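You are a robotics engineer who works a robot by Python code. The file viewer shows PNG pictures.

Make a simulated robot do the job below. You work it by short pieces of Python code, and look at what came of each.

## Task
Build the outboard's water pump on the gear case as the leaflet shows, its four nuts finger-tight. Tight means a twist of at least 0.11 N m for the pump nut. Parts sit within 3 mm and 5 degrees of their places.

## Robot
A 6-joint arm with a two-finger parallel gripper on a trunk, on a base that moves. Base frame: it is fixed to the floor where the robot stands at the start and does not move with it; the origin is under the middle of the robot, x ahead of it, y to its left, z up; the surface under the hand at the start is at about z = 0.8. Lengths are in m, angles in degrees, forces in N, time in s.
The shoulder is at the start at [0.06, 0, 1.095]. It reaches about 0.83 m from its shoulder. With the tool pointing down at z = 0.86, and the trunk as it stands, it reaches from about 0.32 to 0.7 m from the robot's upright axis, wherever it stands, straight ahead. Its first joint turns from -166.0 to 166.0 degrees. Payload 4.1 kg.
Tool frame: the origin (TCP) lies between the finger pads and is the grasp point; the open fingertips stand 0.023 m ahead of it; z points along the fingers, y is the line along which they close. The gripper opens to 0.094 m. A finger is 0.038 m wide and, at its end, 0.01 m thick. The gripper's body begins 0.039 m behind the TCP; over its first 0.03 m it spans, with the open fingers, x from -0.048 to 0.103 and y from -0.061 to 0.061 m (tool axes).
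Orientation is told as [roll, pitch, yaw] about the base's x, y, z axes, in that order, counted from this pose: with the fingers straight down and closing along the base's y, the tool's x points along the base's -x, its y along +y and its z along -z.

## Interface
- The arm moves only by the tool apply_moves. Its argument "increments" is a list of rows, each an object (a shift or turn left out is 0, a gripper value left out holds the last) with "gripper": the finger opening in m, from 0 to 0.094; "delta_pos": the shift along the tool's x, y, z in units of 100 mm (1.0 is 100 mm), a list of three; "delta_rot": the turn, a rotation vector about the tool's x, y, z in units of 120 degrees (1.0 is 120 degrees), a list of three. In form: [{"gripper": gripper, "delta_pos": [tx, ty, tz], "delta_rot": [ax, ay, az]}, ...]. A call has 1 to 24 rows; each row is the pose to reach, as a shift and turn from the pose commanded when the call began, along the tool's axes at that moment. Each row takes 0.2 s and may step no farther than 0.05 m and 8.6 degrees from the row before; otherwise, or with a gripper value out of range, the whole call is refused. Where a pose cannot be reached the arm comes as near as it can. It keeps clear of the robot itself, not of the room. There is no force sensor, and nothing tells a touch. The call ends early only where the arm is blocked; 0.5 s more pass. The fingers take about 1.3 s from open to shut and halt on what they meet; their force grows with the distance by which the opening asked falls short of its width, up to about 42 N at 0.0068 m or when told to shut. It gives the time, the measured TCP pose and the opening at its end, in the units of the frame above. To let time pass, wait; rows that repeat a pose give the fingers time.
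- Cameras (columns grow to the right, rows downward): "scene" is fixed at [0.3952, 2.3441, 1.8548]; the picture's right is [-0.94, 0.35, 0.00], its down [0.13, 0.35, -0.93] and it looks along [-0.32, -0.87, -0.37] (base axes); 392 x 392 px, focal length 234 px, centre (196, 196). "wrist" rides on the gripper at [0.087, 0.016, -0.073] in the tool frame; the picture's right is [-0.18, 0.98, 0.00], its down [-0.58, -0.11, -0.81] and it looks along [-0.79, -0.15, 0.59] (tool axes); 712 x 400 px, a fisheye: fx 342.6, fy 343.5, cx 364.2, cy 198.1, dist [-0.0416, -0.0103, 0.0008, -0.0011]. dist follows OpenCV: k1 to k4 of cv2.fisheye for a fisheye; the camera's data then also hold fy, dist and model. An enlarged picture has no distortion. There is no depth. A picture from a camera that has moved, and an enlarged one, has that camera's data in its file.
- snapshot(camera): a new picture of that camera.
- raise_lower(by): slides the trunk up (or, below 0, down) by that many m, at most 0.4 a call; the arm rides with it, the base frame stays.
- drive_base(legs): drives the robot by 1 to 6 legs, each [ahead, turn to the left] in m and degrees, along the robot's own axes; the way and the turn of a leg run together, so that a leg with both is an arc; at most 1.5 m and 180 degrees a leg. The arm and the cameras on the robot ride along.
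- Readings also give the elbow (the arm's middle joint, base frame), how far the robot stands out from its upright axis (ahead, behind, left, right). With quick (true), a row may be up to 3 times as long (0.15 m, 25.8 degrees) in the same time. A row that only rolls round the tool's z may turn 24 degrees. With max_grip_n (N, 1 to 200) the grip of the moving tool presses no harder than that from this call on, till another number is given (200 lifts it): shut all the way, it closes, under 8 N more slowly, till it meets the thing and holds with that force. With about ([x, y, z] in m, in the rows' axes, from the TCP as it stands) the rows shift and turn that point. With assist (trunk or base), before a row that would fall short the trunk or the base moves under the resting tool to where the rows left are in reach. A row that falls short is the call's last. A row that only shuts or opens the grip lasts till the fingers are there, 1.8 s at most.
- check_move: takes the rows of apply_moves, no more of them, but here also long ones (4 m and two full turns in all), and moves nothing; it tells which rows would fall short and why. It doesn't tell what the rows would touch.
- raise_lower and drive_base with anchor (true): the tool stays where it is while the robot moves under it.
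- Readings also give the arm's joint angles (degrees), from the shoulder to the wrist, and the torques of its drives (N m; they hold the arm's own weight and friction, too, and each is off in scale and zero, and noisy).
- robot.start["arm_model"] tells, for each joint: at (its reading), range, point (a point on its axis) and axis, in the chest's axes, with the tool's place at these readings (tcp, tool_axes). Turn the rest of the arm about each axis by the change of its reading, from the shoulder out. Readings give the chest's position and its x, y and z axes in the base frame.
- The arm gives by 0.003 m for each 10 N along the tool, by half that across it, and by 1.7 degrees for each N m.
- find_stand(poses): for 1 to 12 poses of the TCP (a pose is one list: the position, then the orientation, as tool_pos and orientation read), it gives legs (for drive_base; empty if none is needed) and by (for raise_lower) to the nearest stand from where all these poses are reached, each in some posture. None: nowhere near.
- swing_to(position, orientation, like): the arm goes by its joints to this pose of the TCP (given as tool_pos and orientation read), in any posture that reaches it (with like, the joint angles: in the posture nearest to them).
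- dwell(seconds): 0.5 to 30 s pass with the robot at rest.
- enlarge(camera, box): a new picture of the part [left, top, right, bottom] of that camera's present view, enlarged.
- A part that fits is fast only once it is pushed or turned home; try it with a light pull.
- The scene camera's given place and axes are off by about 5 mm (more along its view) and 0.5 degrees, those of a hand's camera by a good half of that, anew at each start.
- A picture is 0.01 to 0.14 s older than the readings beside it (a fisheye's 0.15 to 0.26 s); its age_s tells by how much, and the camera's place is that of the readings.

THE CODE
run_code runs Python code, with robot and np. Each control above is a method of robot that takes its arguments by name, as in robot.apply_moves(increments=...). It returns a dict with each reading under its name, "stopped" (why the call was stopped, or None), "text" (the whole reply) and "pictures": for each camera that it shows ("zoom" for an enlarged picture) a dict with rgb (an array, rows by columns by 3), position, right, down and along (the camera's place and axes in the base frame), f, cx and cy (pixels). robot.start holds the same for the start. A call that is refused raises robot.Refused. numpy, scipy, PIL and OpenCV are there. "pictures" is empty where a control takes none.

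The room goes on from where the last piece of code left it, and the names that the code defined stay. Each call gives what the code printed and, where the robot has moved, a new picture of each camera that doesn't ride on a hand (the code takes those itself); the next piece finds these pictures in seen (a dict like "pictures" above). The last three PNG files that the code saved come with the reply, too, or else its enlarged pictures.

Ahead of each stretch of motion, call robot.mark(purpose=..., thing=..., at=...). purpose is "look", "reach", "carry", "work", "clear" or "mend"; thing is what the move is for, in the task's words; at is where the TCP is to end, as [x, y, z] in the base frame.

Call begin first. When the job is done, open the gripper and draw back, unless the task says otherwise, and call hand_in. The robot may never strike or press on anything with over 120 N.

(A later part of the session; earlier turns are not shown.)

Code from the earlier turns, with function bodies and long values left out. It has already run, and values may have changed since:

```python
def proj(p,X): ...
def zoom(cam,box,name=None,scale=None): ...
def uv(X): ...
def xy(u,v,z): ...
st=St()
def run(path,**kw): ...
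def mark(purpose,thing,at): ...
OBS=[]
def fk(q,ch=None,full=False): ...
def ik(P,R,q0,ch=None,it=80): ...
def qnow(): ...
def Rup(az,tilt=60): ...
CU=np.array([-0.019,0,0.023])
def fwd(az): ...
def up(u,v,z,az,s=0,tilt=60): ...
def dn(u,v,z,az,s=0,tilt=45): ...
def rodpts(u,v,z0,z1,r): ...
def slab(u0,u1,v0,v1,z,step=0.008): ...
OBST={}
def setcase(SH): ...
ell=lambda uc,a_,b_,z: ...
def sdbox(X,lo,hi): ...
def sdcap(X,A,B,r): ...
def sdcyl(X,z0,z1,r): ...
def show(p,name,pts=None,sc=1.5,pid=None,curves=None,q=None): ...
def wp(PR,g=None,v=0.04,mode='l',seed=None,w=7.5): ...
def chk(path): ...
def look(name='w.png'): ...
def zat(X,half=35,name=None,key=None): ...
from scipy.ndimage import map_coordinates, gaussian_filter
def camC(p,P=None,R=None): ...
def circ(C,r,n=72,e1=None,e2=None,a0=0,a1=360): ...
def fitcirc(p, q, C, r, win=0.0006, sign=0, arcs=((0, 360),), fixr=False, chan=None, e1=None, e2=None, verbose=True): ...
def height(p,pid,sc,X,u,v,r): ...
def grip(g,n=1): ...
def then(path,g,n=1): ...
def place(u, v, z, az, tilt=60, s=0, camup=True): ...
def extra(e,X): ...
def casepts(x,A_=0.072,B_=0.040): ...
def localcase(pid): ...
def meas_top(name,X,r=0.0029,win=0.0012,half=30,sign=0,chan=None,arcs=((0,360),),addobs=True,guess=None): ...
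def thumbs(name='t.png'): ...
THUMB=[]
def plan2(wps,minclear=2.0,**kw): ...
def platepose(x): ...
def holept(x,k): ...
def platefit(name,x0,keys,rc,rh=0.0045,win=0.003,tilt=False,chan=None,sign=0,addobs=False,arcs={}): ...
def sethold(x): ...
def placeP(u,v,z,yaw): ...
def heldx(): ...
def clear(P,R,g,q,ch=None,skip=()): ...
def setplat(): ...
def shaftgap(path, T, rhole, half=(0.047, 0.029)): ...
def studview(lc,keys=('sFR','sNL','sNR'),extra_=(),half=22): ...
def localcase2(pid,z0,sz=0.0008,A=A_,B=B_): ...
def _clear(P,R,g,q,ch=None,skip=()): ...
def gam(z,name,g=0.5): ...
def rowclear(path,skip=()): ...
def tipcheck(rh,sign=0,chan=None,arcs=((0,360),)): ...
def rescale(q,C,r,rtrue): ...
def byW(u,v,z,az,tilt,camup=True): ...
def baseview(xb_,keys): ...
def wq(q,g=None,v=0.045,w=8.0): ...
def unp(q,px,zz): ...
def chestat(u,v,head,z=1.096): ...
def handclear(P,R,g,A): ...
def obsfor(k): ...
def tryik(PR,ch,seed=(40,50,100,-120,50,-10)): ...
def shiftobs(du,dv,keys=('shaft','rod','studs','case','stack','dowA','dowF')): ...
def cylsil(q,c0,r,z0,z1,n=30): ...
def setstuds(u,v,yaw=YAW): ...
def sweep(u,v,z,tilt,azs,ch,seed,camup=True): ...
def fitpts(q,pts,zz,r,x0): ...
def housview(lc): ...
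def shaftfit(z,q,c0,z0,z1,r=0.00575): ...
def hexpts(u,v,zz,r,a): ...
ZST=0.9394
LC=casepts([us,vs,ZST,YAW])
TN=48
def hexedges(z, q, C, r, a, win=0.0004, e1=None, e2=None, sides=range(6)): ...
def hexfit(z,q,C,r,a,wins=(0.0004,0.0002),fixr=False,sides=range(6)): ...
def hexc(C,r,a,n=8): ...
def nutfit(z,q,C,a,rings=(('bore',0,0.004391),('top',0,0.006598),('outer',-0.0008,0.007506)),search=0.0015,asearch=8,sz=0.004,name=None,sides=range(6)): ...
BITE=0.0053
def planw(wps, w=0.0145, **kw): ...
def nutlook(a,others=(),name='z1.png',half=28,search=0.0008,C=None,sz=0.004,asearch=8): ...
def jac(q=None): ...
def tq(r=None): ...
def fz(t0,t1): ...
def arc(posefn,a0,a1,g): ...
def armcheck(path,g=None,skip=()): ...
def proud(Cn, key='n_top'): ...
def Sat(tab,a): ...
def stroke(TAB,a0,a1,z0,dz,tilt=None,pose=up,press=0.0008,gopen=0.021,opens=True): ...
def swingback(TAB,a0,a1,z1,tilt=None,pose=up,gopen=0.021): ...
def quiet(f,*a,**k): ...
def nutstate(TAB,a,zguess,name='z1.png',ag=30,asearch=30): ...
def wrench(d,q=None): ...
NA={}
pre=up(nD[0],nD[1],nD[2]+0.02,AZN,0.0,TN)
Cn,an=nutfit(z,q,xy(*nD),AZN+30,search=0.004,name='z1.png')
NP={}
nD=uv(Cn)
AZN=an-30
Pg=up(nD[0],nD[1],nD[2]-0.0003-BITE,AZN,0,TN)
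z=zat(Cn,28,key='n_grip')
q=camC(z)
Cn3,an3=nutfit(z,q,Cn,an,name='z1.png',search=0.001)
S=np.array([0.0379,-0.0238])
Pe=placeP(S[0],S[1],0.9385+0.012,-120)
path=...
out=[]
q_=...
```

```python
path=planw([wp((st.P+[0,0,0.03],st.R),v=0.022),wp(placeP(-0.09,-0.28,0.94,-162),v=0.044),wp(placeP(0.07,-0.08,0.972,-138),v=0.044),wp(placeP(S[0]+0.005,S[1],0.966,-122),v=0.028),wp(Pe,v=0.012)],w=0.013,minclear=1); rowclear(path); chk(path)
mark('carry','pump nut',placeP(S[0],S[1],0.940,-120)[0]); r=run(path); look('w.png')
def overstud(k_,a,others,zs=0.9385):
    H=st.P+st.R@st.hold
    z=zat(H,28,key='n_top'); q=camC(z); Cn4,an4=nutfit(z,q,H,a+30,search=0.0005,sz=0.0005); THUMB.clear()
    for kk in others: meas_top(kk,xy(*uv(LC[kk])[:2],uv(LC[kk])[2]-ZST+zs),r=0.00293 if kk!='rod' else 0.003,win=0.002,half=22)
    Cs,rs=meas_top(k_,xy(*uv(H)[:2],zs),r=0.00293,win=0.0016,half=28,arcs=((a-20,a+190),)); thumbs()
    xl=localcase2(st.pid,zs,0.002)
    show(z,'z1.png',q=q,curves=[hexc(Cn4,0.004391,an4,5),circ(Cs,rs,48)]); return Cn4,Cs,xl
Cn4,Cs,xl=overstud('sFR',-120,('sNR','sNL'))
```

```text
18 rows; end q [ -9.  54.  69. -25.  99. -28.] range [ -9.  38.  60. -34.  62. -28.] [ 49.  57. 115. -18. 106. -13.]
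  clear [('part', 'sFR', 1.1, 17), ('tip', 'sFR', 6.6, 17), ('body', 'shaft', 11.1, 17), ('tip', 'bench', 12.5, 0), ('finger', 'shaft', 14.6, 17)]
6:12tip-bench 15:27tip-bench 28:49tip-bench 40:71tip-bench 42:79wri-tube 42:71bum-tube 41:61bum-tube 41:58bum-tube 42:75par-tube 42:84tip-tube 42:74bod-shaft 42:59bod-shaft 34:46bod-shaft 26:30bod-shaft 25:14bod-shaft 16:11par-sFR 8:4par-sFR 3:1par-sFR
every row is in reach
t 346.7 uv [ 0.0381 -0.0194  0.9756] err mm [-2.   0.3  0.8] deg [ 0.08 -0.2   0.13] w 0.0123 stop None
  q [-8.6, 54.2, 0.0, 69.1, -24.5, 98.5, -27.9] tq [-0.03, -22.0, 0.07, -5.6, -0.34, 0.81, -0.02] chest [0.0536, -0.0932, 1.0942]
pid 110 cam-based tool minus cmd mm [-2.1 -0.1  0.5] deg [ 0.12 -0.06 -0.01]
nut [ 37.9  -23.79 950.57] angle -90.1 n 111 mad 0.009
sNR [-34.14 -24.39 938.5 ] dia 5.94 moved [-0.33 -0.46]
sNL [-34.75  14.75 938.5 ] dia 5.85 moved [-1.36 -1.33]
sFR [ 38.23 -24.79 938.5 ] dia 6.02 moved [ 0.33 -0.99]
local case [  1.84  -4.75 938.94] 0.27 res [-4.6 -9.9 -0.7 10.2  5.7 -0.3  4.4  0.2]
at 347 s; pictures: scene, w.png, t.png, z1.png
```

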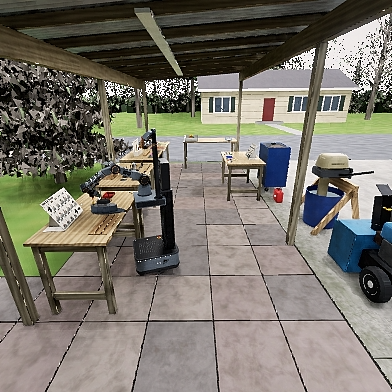

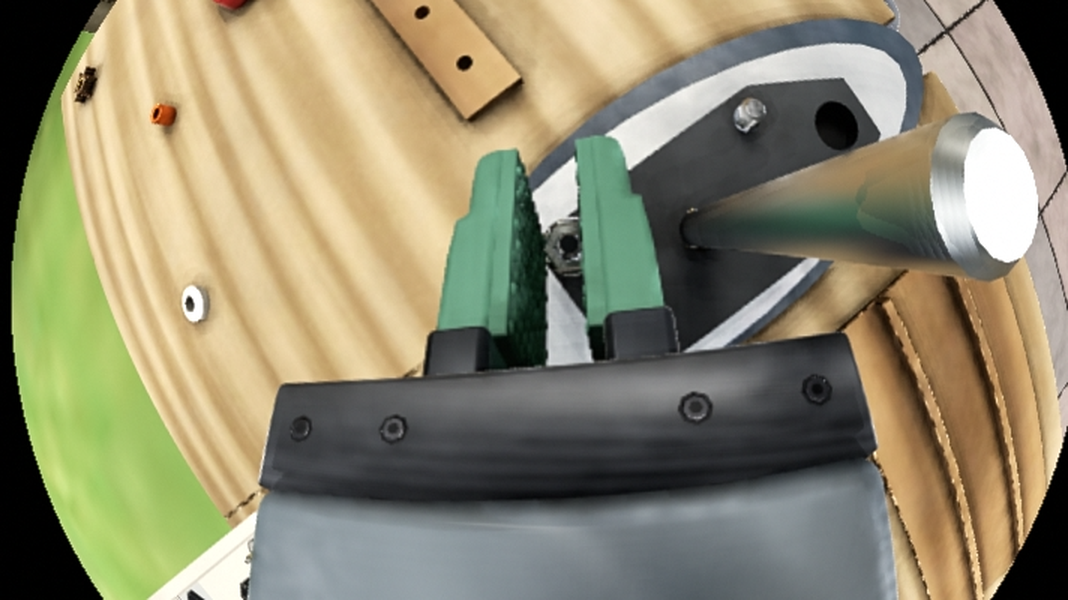

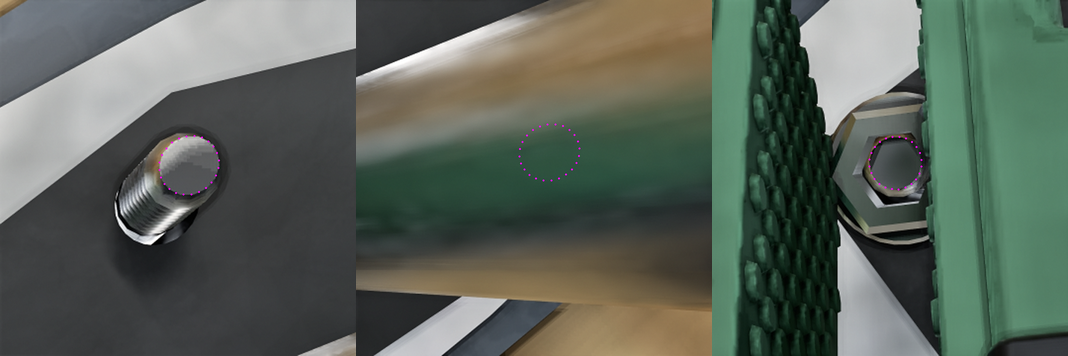

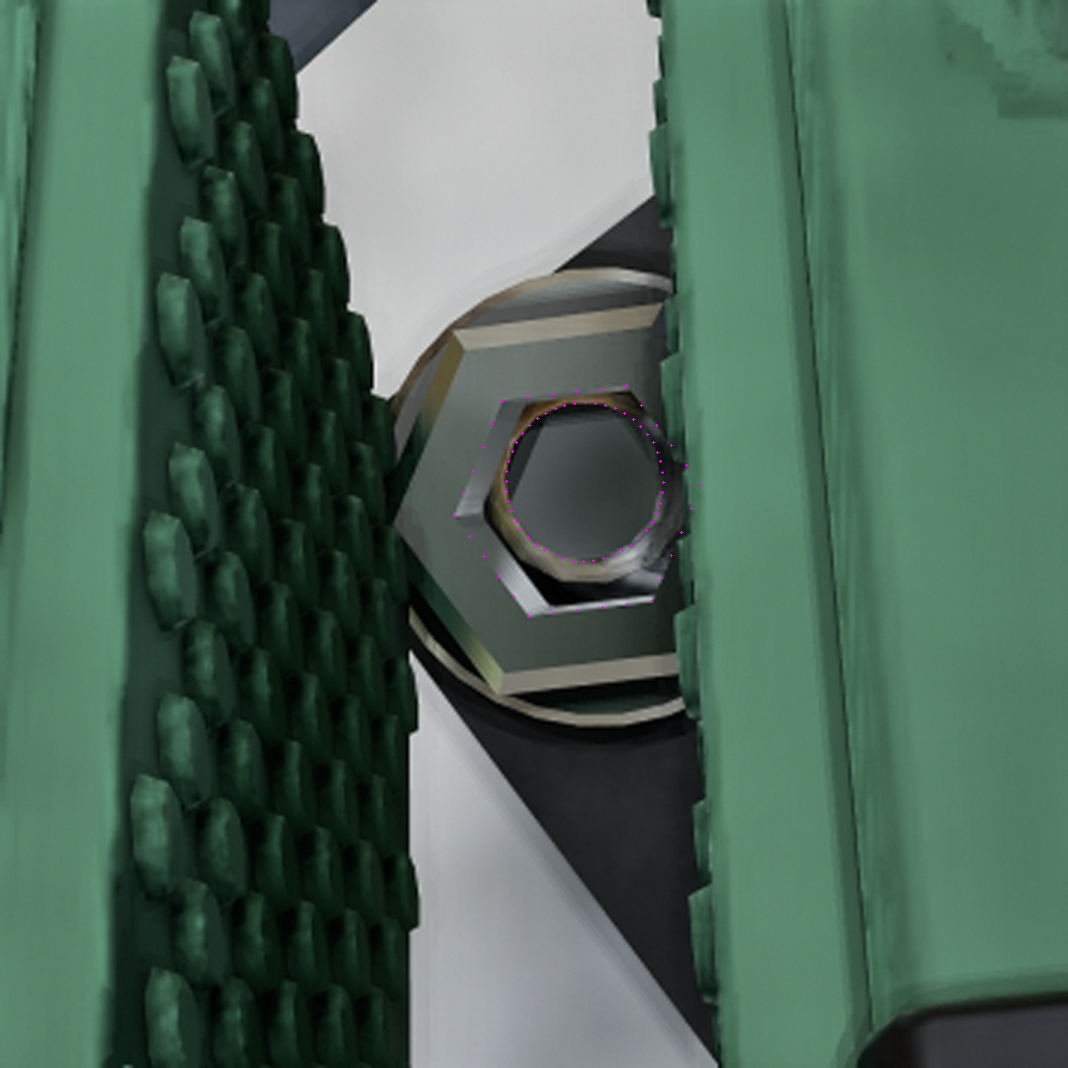

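```python
OBS[:]=[o for o in OBS if not(o[1]==st.pid and o[2]=='sNL')]
sethold(np.r_[uv(Cn4),-120,0,0]); S=np.array([0.03815,-0.0248]); st.boxskip=('sFR','hous'); t0=tq()
path=planw([wp(placeP(S[0],S[1],0.9490,-120),v=0.002),wp(placeP(S[0],S[1],0.9393,-120),v=0.003)],w=0.013,minclear=1,skip=('sFR',)); r=run(path); wrench(t0-tq()); print(fz(t0,tq()))
look('w.png'); H=st.P+st.R@st.hold; z=zat(H,28,key='n_top'); Cn,an=nutfit(z,camC(z),H,-90,search=0.0005,sz=0.001,name='z1.png'); proud(Cn)
```

```text
6 rows; end q [ -8.  56.  69. -25.  98. -28.] range [ -9.  55.  69. -25.  98. -28.] [ -8.  56.  69. -25.  99. -28.]
  clear [('tip', 'hous', 7.3, 5), ('body', 'shaft', 10.4, 2), ('camera', 'shaft', 10.6, 5), ('finger', 'shaft', 14.9, 0), ('block', 'shaft', 15.7, 0)]
t 348.1 uv [ 0.0372 -0.0203  0.9636] err mm [-3.2  0.4  0.1] deg [ 0.03 -0.24  0.11] w 0.0123 stop None
  q [-8.5, 55.4, 0.0, 68.9, -24.5, 97.6, -27.5] tq [-0.59, -19.49, 0.42, -5.2, -0.13, 0.46, 0.02] chest [0.0536, -0.0932, 1.0943]
force [ 0.2 -0.3  3.6] twist 0.037 +- 0.068
3.633404677605361
pid 111 cam-based tool minus cmd mm [ 0.1 -0.3  0.3] deg [ 0.05 -0.06 -0.17]
nut [ 38.16 -24.74 939.15] angle -90.1 n 120 mad 0.012
stud proud -1.28 side -0.01 dia 5.89
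at 348 s; pictures: scene, w.png, z1.png
```

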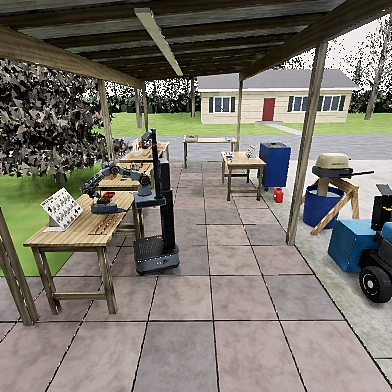

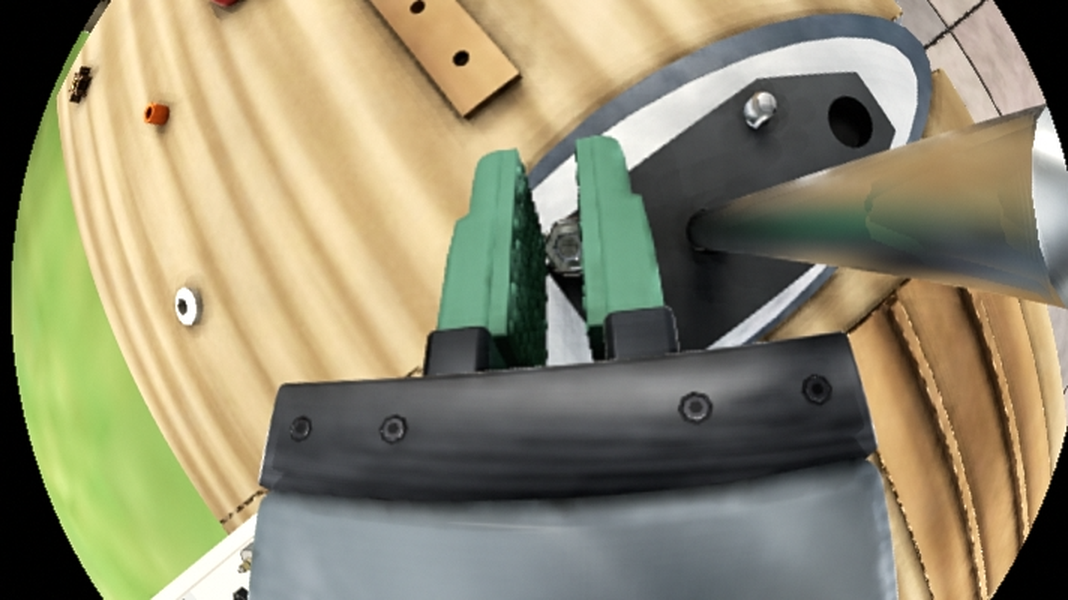

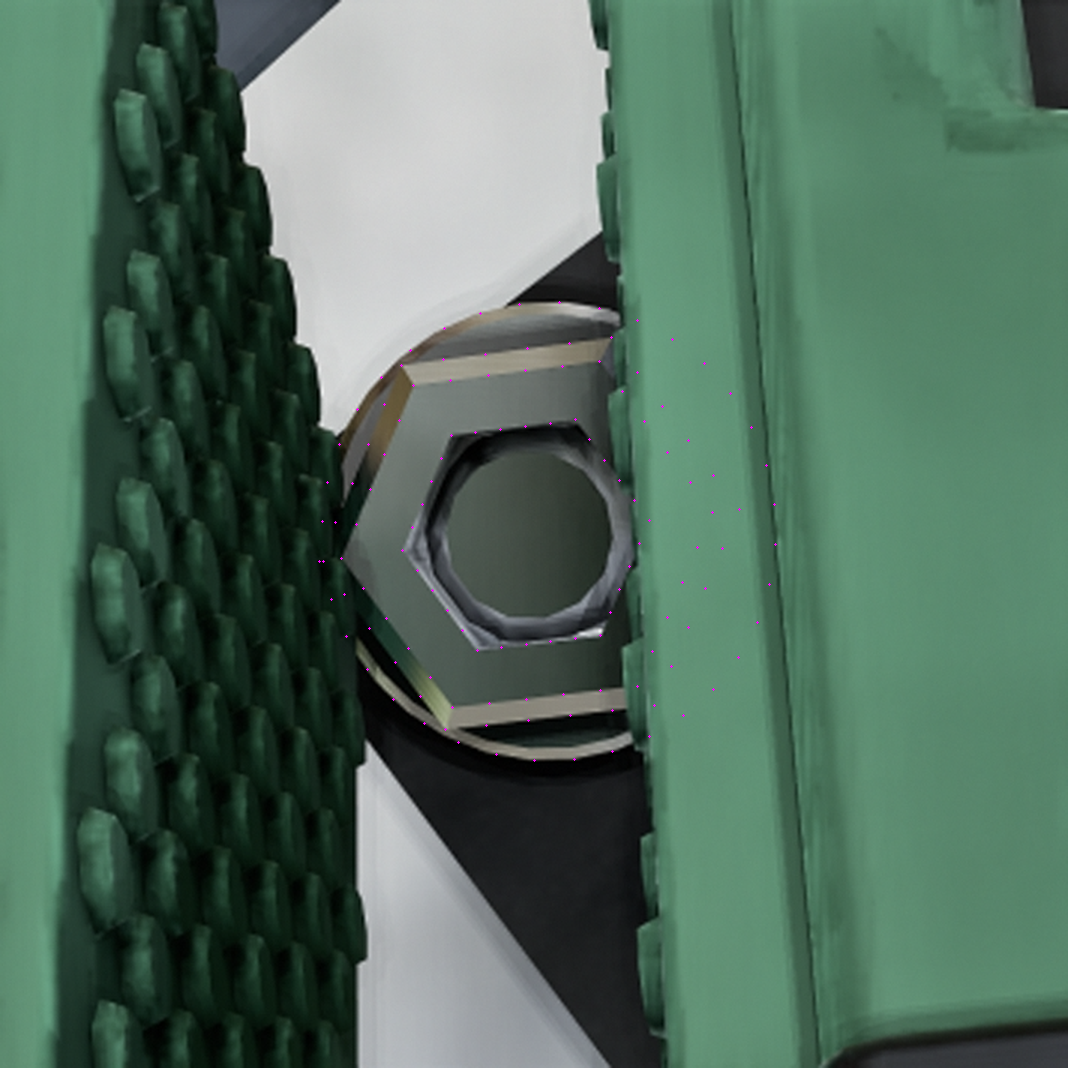

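```python
TAB={-120:(0.03815,-0.0248),-300:(0.0380,-0.0242)}
path=arc(lambda a,t:placeP(*Sat(TAB,a),0.9390-0.0011*t,a),-120,-300,st.g); armcheck(path,0.013,('sFR',))
mark('work','pump nut',path[-1][0]); r=run(then(path,0.021))
RINGS=(('top',0,0.006598),('outer',-0.0008,0.007506))
Cn,rel,pr=nutstate(TAB,-300,0.9395)
```

```text
rows 22 ik 0.01 least gap (5.0, 'tip', 'shaft') end q [ 15.  28. 121.  90.  39.  43.]
t 353.2 uv [ 0.0335 -0.0277  0.9615] err mm [-2.3  0.6 -0.6] deg [0.22 0.05 0.18] w 0.0213 stop None
  q [15.0, 28.4, 0.0, 121.4, 90.8, 38.9, 42.8] tq [-0.55, -15.41, 0.22, -4.94, 0.3, 0.65, 0.08] chest [0.0537, -0.0931, 1.0942]
t 353.2 heading -300 nut [ 38.7 -23.5 940.3] rel angle 30.0 proud -0.22 w 0.0213
at 353 s; pictures: scene, w.png, z1.png
```

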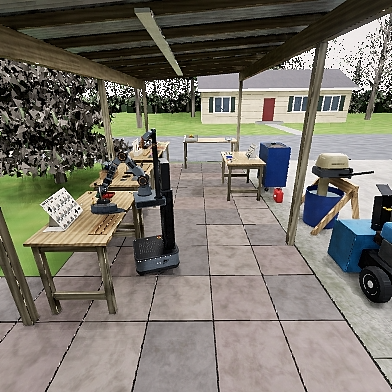

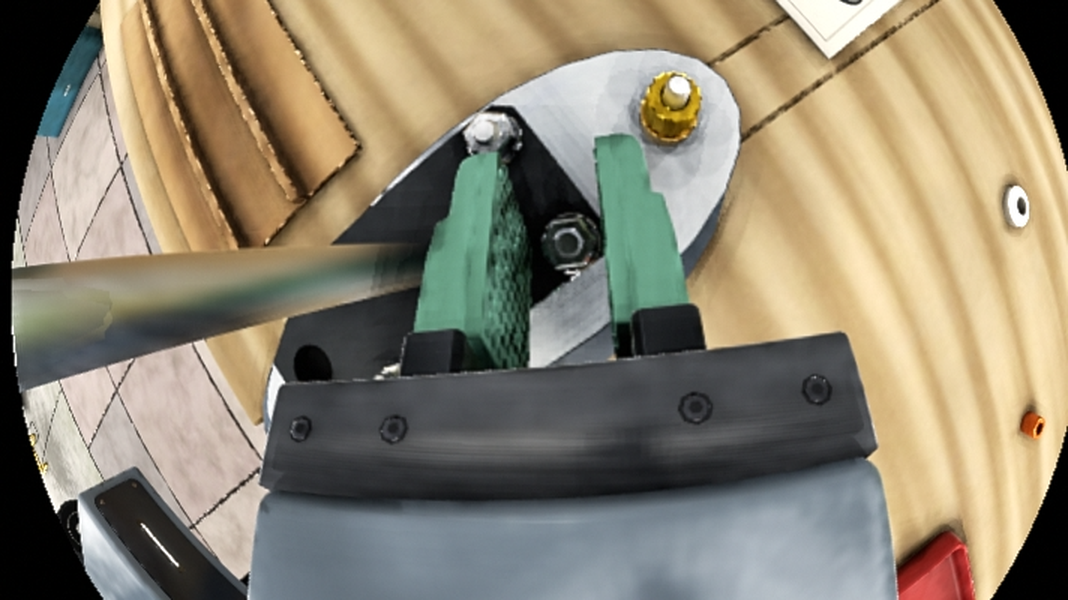

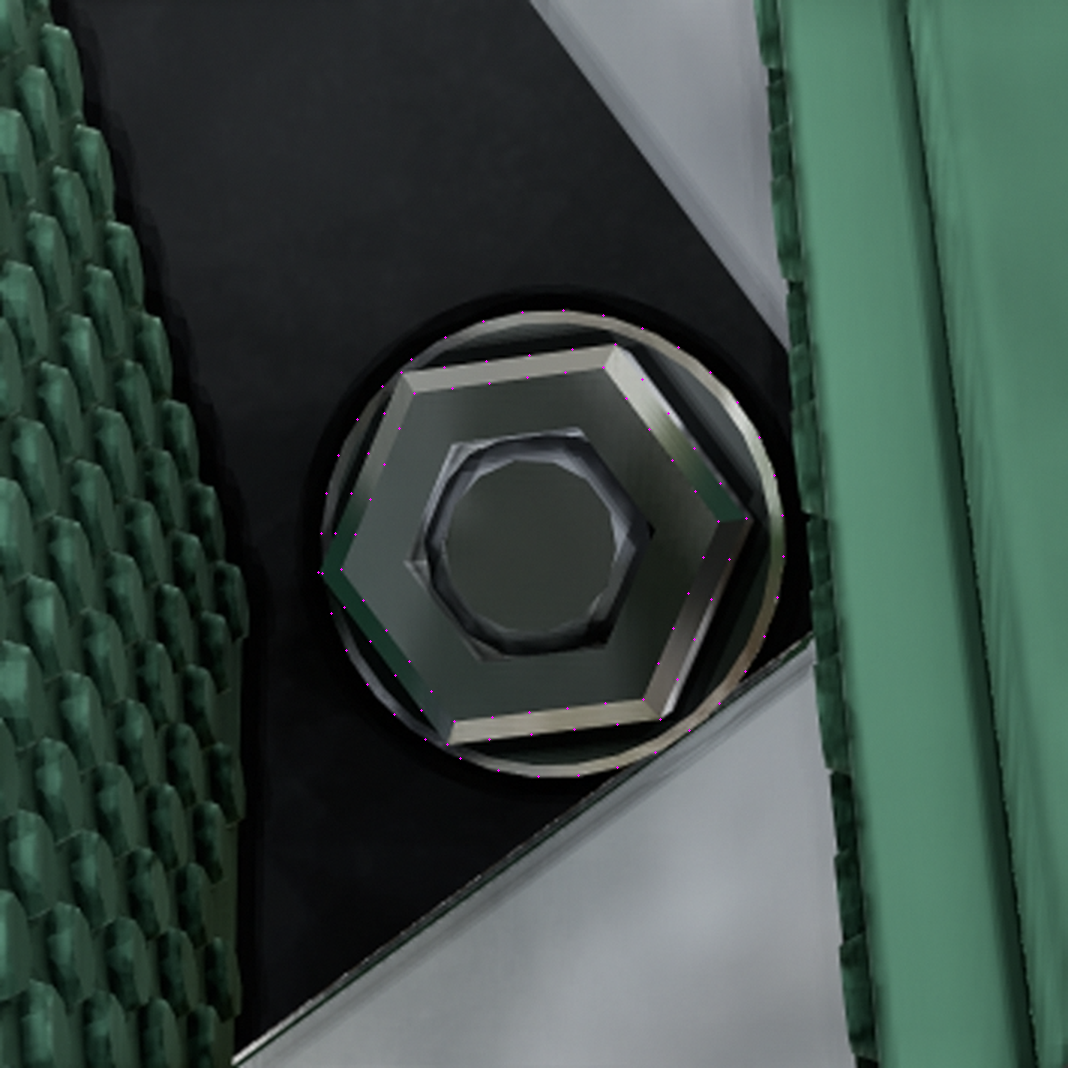

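```python
def swingback(TAB,a0,a1,z1,tilt=None,gopen=0.021,bulge=0.002):
    tilt=tilt or TN; zc=(st.P+st.R@CU)[2]
    path=arc(lambda a,t:up(*Sat(TAB,a),zc+(z1-BITE-zc)*min(1,3*t),a,bulge*min(1,4*t,4*(1-t)),tilt),a0,a1,gopen)
    mark('work','pump nut',path[-1][0]); return run(path)
def stroke(TAB,a0,a1,z0,dz,tilt=None,gopen=0.021,N=20):
    tilt=tilt or TN; P,R=up(*Sat(TAB,a0),z0-BITE,a0,0,tilt)
    path=[(st.P,st.R,0.009)]+arc(lambda a,t:up(*Sat(TAB,a),z0-BITE-dz*t,a,0,tilt),a0,a1,0.009)
    mark('work','pump nut',path[-1][0]); return run(then(path,gopen),max_grip_n=N)
def rundown(TAB,a0,a1,pr,zs,tilt=None,n=20,stop=3.0e-3,ag=30,upd=0.5):
    # starts with the open hand at a1; pr: stud proud, zs: stud top heights at a0 and a1
    step=abs(a1-a0)/360*0.00125
    for i in range(n):
        quiet(swingback,TAB,a1,a0,zs[0]-pr,tilt); ag=(ag+a1-a0)%60; Cn,rel0,pr0=nutstate(TAB,a0,zs[0]-pr,ag=ag,asearch=16)
        assert np.linalg.norm(uv(Cn)[:2]-Sat(TAB,a0))<0.0016 and abs(Cn[2]-(zs[0]-pr))<0.0022 and abs(pr0-pr)<0.0007
        TAB[a0]=tuple(np.array(TAB[a0])*(1-upd)+upd*uv(Cn)[:2]); zs[0]=zs[0]*0.65+0.35*(Cn[2]+pr); pr=0.75*pr+0.25*pr0
        if pr>stop: return pr,rel0,a0
        quiet(stroke,TAB,a0,a1,zs[0]-pr,step+0.5*(zs[0]-zs[1]),tilt); Cn,rel1,pr1=nutstate(TAB,a1,zs[1]-pr-step,ag=rel0,asearch=30); ag=rel1
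        assert np.linalg.norm(uv(Cn)[:2]-Sat(TAB,a1))<0.002
        TAB[a1]=tuple(np.array(TAB[a1])*(1-upd)+upd*uv(Cn)[:2]); zs[1]=zs[1]*0.65+0.35*(Cn[2]+pr+step); pr=0.75*(pr+step)+0.25*pr1
        st.nut=(pr,ag,a1)
    return pr,ag,a1
TAB[-300]=(0.0385,-0.0237); zs=[0.9388,0.9396]
res=rundown(TAB,-120,-300,-0.0005,zs,stop=0.0029); print(res,TAB,zs)
```

```text
t 358.0 heading -120 nut [ 38.2 -24.5 940. ] rel angle 30.7 proud -0.59 w 0.0213
t 364.2 heading -300 nut [ 38.7 -24.3 938.2] rel angle 29.8 proud 0.47 w 0.0213
t 369.1 heading -120 nut [ 38.7 -24.9 939. ] rel angle 29.8 proud 0.60 w 0.0213
t 375.2 heading -300 nut [ 38.  -23.8 938.8] rel angle 30.0 proud 0.87 w 0.0213
t 380.0 heading -120 nut [ 38.  -24.8 938.8] rel angle 31.4 proud 0.53 w 0.0213
t 386.2 heading -300 nut [ 38.2 -24.  937.1] rel angle 30.5 proud 1.18 w 0.0213
t 391.1 heading -120 nut [ 37.9 -24.2 937.8] rel angle 30.6 proud 1.50 w 0.0213
t 398.0 heading -300 nut [ 37.7 -23.1 937.6] rel angle 30.0 proud 1.81 w 0.0213
t 402.9 heading -120 nut [ 38.2 -24.9 937.5] rel angle 30.1 proud 1.65 w 0.0213
t 409.4 heading -300 nut [ 38.3 -24.4 936.5] rel angle 30.1 proud 2.47 w 0.0213
t 414.2 heading -120 nut [ 38.3 -24.6 936.3] rel angle 31.2 proud 2.33 w 0.0213
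t 421.2 heading -300 nut [ 38.3 -23.6 936.1] rel angle 30.0 proud 2.95 w 0.0213
t 426.0 heading -120 nut [ 38.4 -24.3 936.7] rel angle 30.8 proud 2.76 w 0.0213
(np.float64(0.0029789616790358553), np.float64(30.777569904409077), -120) {-120: (np.float64(0.038298974750523004), np.float64(-0.02448355251709173)), -300: (np.float64(0.03822468522628656), np.float64(-0.023774659936288974))} [np.float64(0.9393497776170167), np.float64(0.9391699037994038)]
at 426 s; pictures: scene, w.png, z1.png
```

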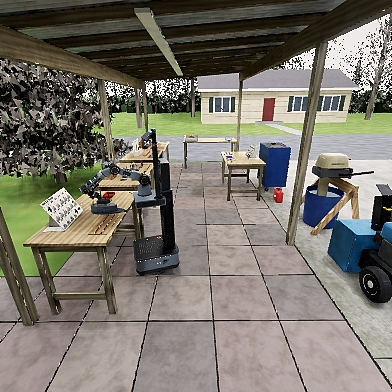

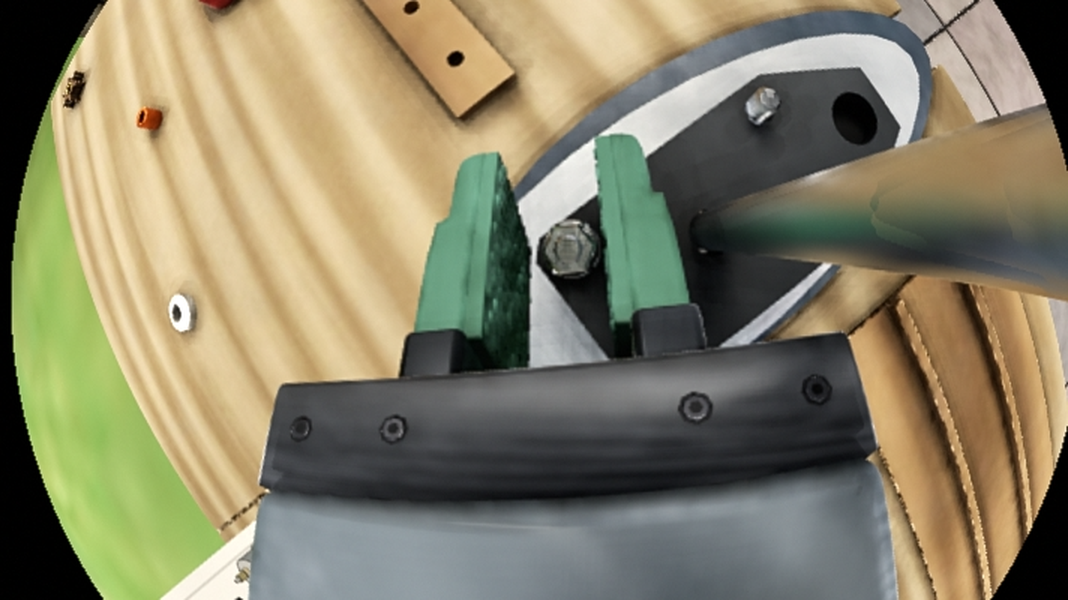

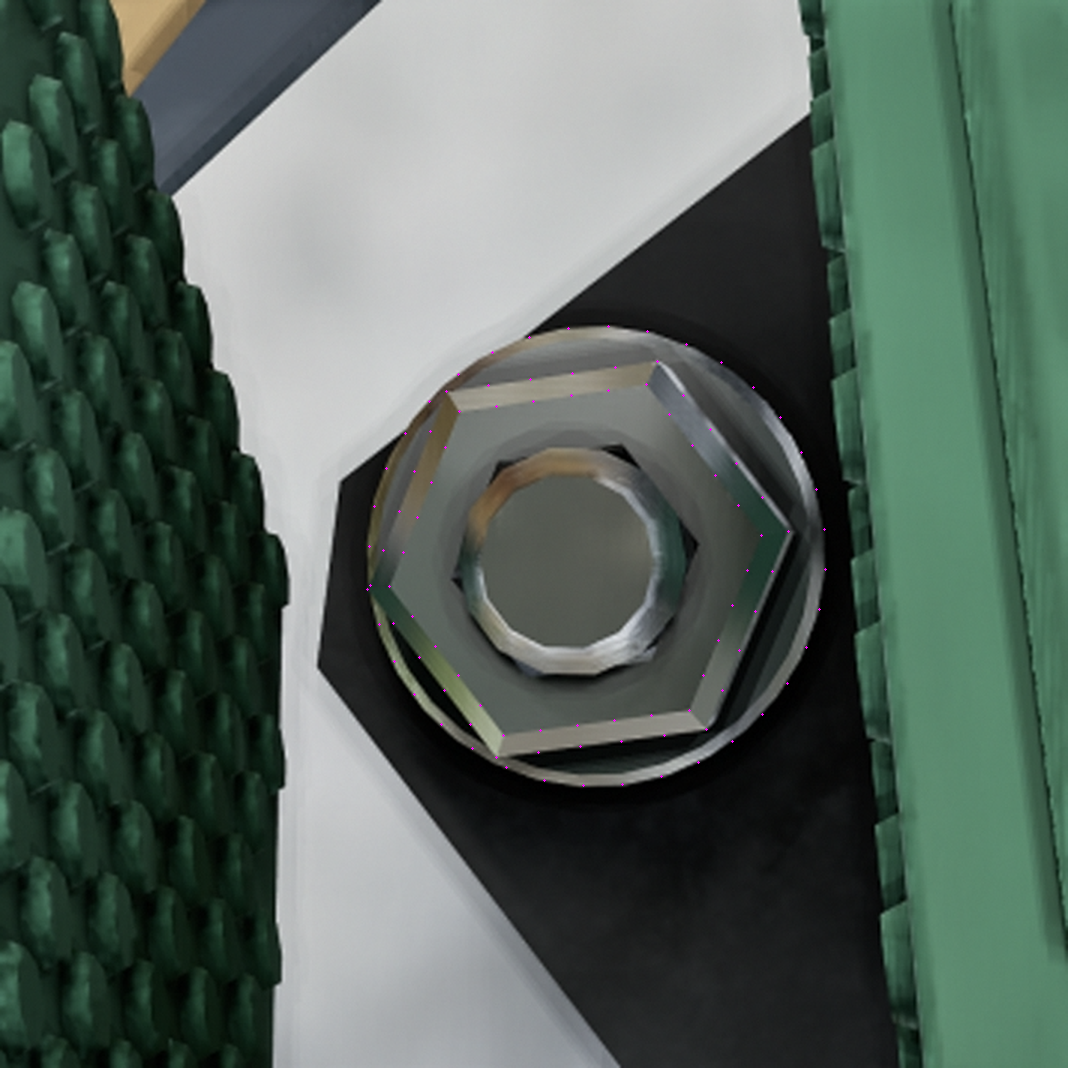

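```python
def lagnow(a,name='z1.png'):
    quiet(look,'w.png'); H=st.P+st.R@CU+[0,0,BITE]; z=zat(H,28,key='n_top'); q=camC(z)
    # the two sides that face along the fingers stay in sight
    img=gaussian_filter(z['rgb'].astype(float),(1,1,0)); best=(-1,)
    for lag in np.arange(-30,30,1.):
        a_=a+30+lag; P_=[];N_=[]
        for _,dz,r_ in RINGS:
            for i in range(6):
                n=fwd(a_-60*i-30); t=np.cross([0,0,1],n)
                for tt in np.linspace(-0.42,0.42,9):
                    X=H+[0,0,dz]+n*r_*0.8660254+t*tt*r_; y=(X-H)@fwd(a+90)
                    if -0.0032<y<0.0052: P_.append(X); N_.append(n)
        P_=np.array(P_);N_=np.array(N_); G=np.array([s_*fwd(a)+y_*fwd(a+90) for s_ in np.arange(-0.0018,0.00181,0.0001) for y_ in(-0.0003,-0.0001,0.0001)]); X=G[:,None]+P_[None]
        def samp(X):
            px=proj(q,X.reshape(-1,3))-0.5
            return np.stack([map_coordinates(img[...,c_],[px[:,1],px[:,0]],order=1,mode='nearest') for c_ in range(3)],-1).reshape(X.shape)
        sc=np.sqrt(np.linalg.norm(samp(X+N_*0.00008)-samp(X-N_*0.00008),axis=2)).mean(1)
        if sc.max()>best[0]: best=(sc.max(),lag,H+G[sc.argmax()])
    _,lag,C=best; show(z,name,q=q,curves=[hexc(C+[0,0,dz],r_,a+30+lag,5) for _,dz,r_ in RINGS]); return lag
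def finish(TAB,a0,a1,z0,first,tilt=None,N=36,seg=20):
    tilt=tilt or TN; a=a0; pre=[(st.P,st.R,0.004)]; st.tqs=[]
    while a>a1+1e-6:
        b=max(a1,a-(first if a==a0 else seg))
        if b-a1<8: b=a1
        path=pre+arc(lambda x,t:up(*Sat(TAB,x),z0-BITE-(a0-x)/360*0.0011,x,0,tilt),a,b,0.004); pre=[]
        mark('work','pump nut',path[-1][0]); quiet(run,path,max_grip_n=N); a=b; lag=lagnow(a); st.tqs.append(tq())
        print('t',st.last['time'],'heading',a,'lag',lag,'w',st.last['gripper_width'],'tq',tq())
        if lag>=9 or lag<-4 or st.last['gripper_width']>0.0132: return a,lag,True
    return a,lag,False
print(finish(TAB,-120,-300,zs[0]-0.0029,160))
```

```text
t 431.2 heading -280 lag 0.0 w 0.0124 tq [  0.32 -16.27  -4.33   0.3    0.38   0.1 ]
t 432.2 heading -300 lag 0.0 w 0.0124 tq [  0.01 -15.47  -4.1    0.44   0.59   0.05]
(-300, np.float64(0.0), False)
at 432 s; pictures: scene, w.png, z1.png
```

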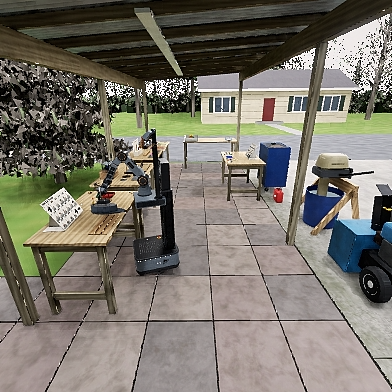

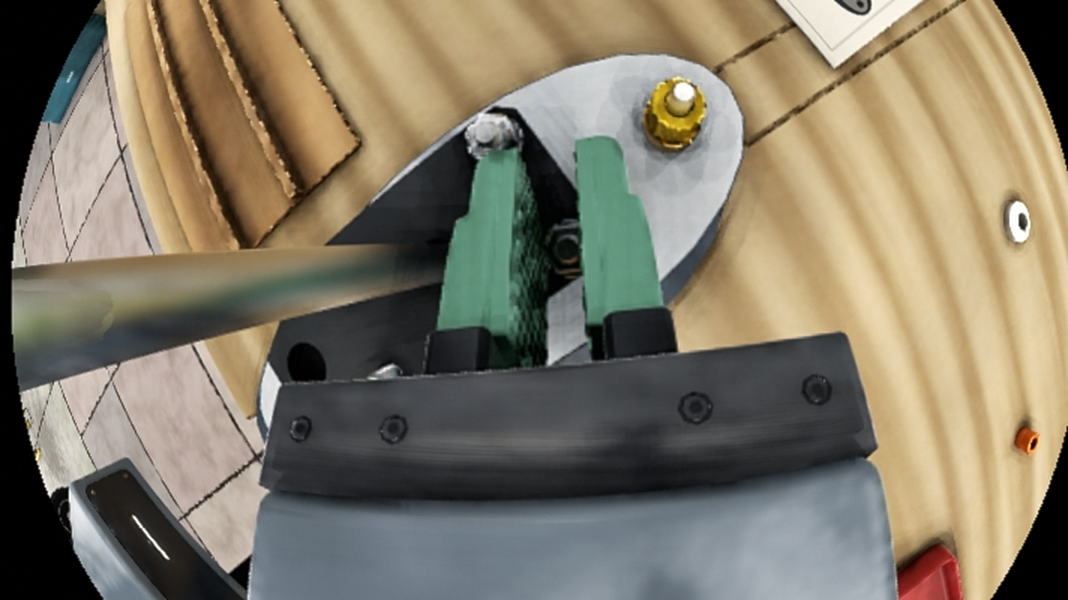

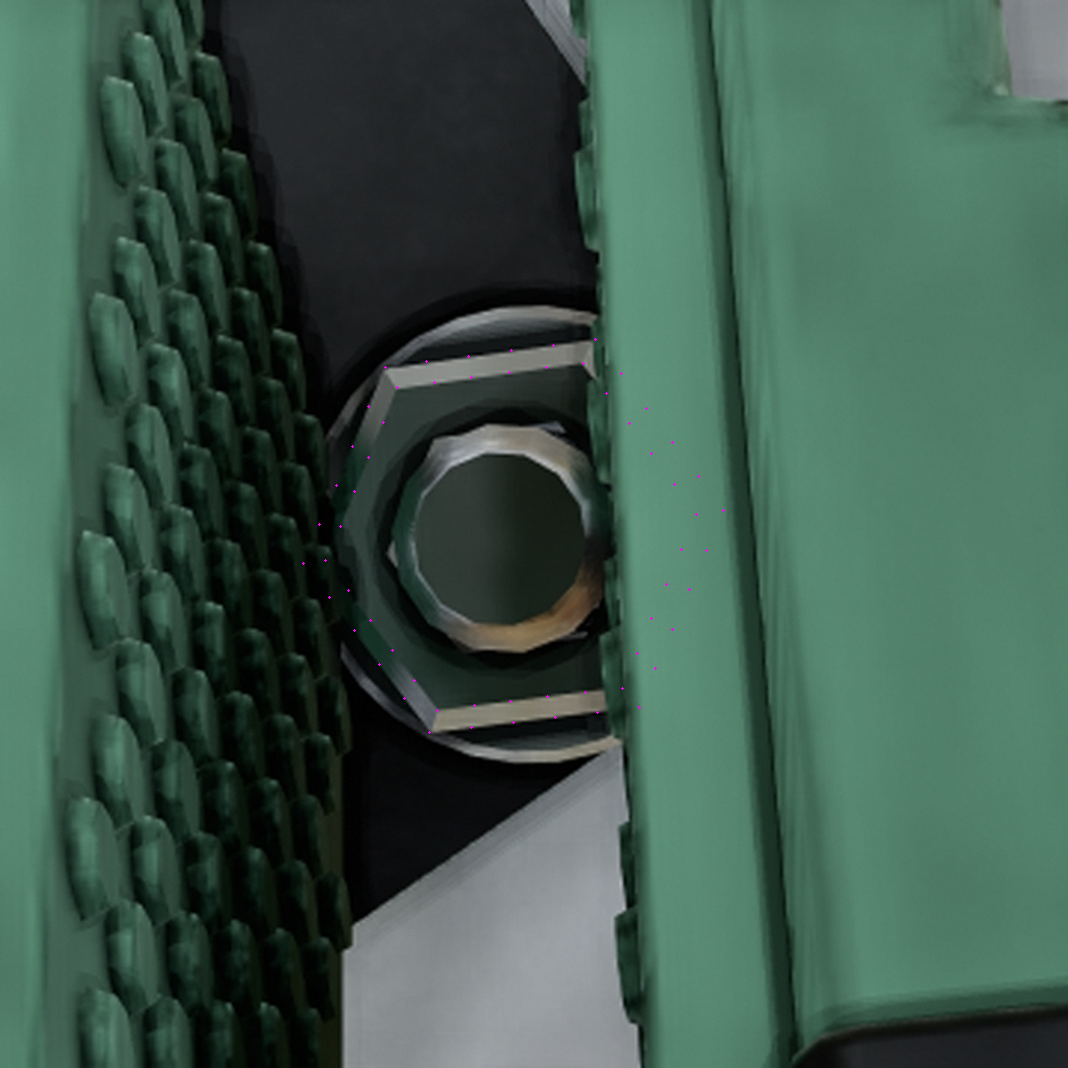

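```python
quiet(run,grip(0.021)); nutstate(TAB,-300,zs[1]-0.0035)
quiet(swingback,TAB,-300,-120,zs[0]-0.0035); Cn,rel0,pr0=nutstate(TAB,-120,zs[0]-0.0035)
res=finish(TAB,-120,-300,zs[0]-0.0035,45); print(res)
```

```text
t 433.2 heading -300 nut [ 38.  -24.  935.7] rel angle 30.4 proud 3.63 w 0.0211
t 438.1 heading -120 nut [ 38.5 -24.3 934.9] rel angle 30.7 proud 3.57 w 0.0211
t 440.6 heading -165 lag 1.0 w 0.0122 tq [  0.35 -23.59  -6.58   0.24   1.56   0.15]
t 441.7 heading -185 lag 2.0 w 0.0122 tq [ -0.13 -22.49  -5.62   0.6    0.61   0.16]
t 442.9 heading -205 lag 4.0 w 0.0123 tq [ -1.09 -22.98  -5.66   1.09   1.28   0.19]
t 444.0 heading -225 lag 8.0 w 0.0126 tq [ -0.78 -20.62  -4.96   1.08   0.75   0.2 ]
t 445.3 heading -245 lag 27.0 w 0.014 tq [  0.49 -19.21  -5.3    0.68   0.46   0.13]
(-245, np.float64(27.0), True)
at 445 s; pictures: scene, w.png, z1.png
```

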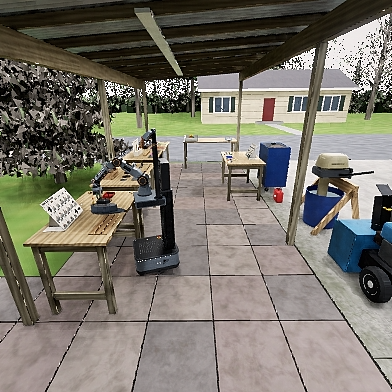

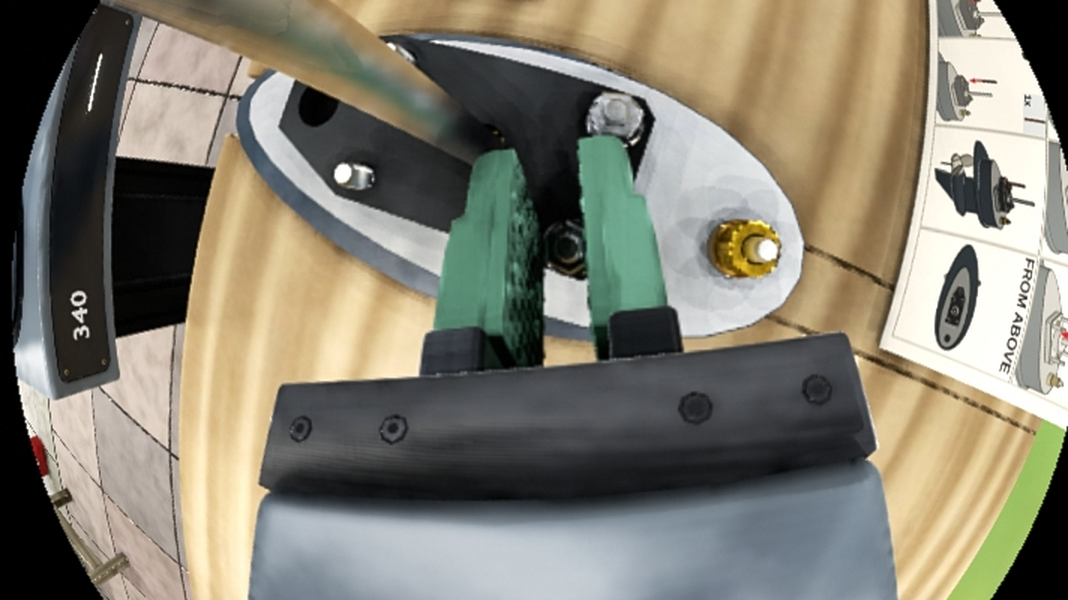

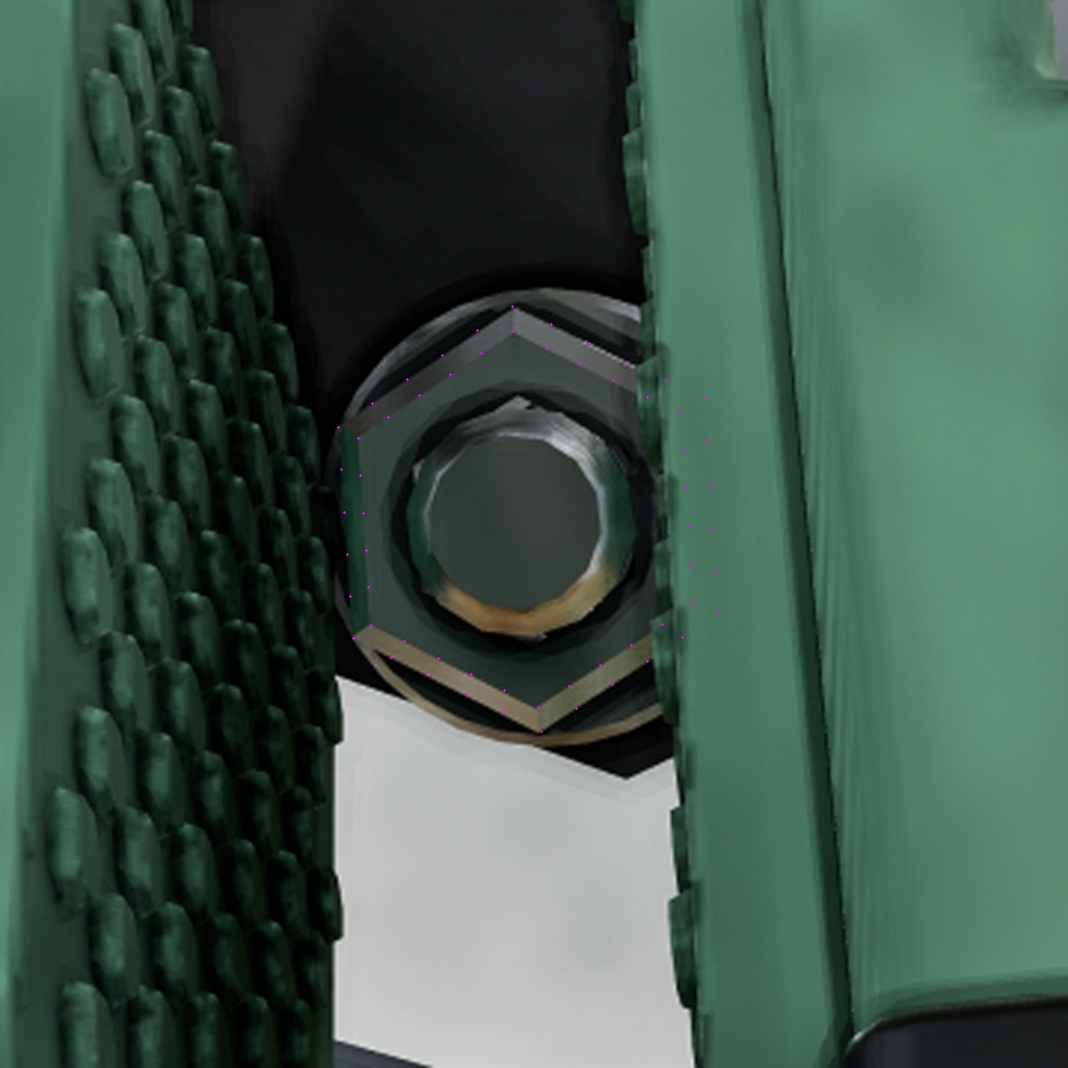

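```python
t1=tq(); r=run(grip(0.021)); wrench(t1-tq()); nutstate(TAB,-245,zs[1]-0.0038,ag=57)
def setnut(k_,S): OBST[k_]=[(*xy(S[0]+0.005*np.cos(t),S[1]+0.005*np.sin(t),zz),0.0027) for t in np.arange(0,6.28,0.52) for zz in(0.929,0.9328)]+[(*xy(*S,ZST-0.003),0.004)]
setnut('sFR',(0.0382,-0.0243)); st.box=None
S=np.array([-0.0338,-0.0240])
for tl in (56,58,60,62):
    q_=np.array([-17,30,137,-140,50,-9.]); out=[]
    for a in (10,8,6,4,2,0,-20,-40,-60,-75,-80,-84,-88,-92):
        P,R=up(*S,0.9300,a,0,tl); q_,e=ik(P,R,q_); c_=_clear(P,R,0.021,q_,None,('sNR',))[0:3]; c_=[c for c in c_ if not(c[1]=='tip' and c[2]=='hous')][0]; out.append(f'{a}:{c_[0]}{c_[1][:3]}-{c_[2]}'+(f'[{q_[2]:.0f},{q_[3]:.0f}]' if a>=0 else '')+(' MISS' if e>3e-4 else ''))
    print(tl,' '.join(out))
print(NP)
```

```text
t 446.1 uv [ 0.0389 -0.0273  0.9575] err mm [-1.1  0.7 -2.2] deg [ 0.21 -0.05  0.09] w 0.0208 stop None
  q [16.2, 44.5, 0.0, 91.1, 45.2, 74.4, 41.7] tq [-0.31, -18.84, -0.12, -5.21, 0.61, 0.72, 0.01] chest [0.0538, -0.0932, 1.0942]
force [ 0.7 -1.1  0.1] twist -0.194 +- 0.066
t 446.1 heading -245 nut [ 38.3 -23.9 935.6] rel angle 57.2 proud 3.97 w 0.0208
56 10:15.6fin-hous[147,-161] MISS 8:15.6fin-hous[147,-157] 6:15.6fin-hous[147,-153] 4:15.6fin-hous[146,-149] 2:15.6fin-hous[146,-145] 0:15.7fin-hous[145,-141] -20:12.1fin-sNL -40:7.5fin-sNL -60:10.0fin-sNL -75:10.4fin-shaft -80:7.2bod-shaft -84:4.5bod-shaft -88:1.9bod-shaft -92:-0.5bod-shaft
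58 10:15.0fin-hous[147,-161] MISS 8:15.0fin-hous[147,-157] MISS 6:15.0fin-hous[147,-153] MISS 4:15.0fin-hous[147,-150] 2:15.0fin-hous[146,-146] 0:15.0fin-hous[146,-142] -20:12.0fin-sNL -40:6.8fin-sNL -60:8.9fin-sNL -75:10.4fin-shaft -80:9.3blo-shaft -84:7.0bod-shaft -88:4.4bod-shaft -92:2.0bod-shaft
60 10:14.3fin-hous[147,-161] MISS 8:14.3fin-hous[147,-158] MISS 6:14.3fin-hous[147,-154] MISS 4:14.3fin-hous[147,-150] MISS 2:14.3fin-hous[147,-147] 0:14.3fin-hous[146,-143] -20:11.9fin-sNL -40:6.2fin-sNL -60:7.7fin-sNL -75:9.8fin-sNL -80:9.4fin-shaft -84:8.1blo-shaft -88:5.8blo-shaft -92:3.8blo-shaft
62 10:13.6fin-hous[147,-162] MISS 8:13.6fin-hous[147,-158] MISS 6:13.6fin-hous[147,-154] MISS 4:13.6fin-hous[147,-151] MISS 2:13.6fin-hous[147,-147] MISS 0:13.6fin-hous[147,-143] -20:11.9fin-sNL -40:5.6fin-sNL -60:6.5fin-sNL -75:8.5fin-sNL -80:9.2fin-sNL -84:8.4fin-shaft -88:6.7blo-shaft -92:4.3blo-shaft
{'C': (array([-0.1731, -0.4898,  0.8105]), np.float64(-3.498661515446097)), 'B': (array([-0.1383, -0.5353,  0.811 ]), np.float64(11.420529445031391))}
at 446 s; pictures: scene, w.png, z1.png
```

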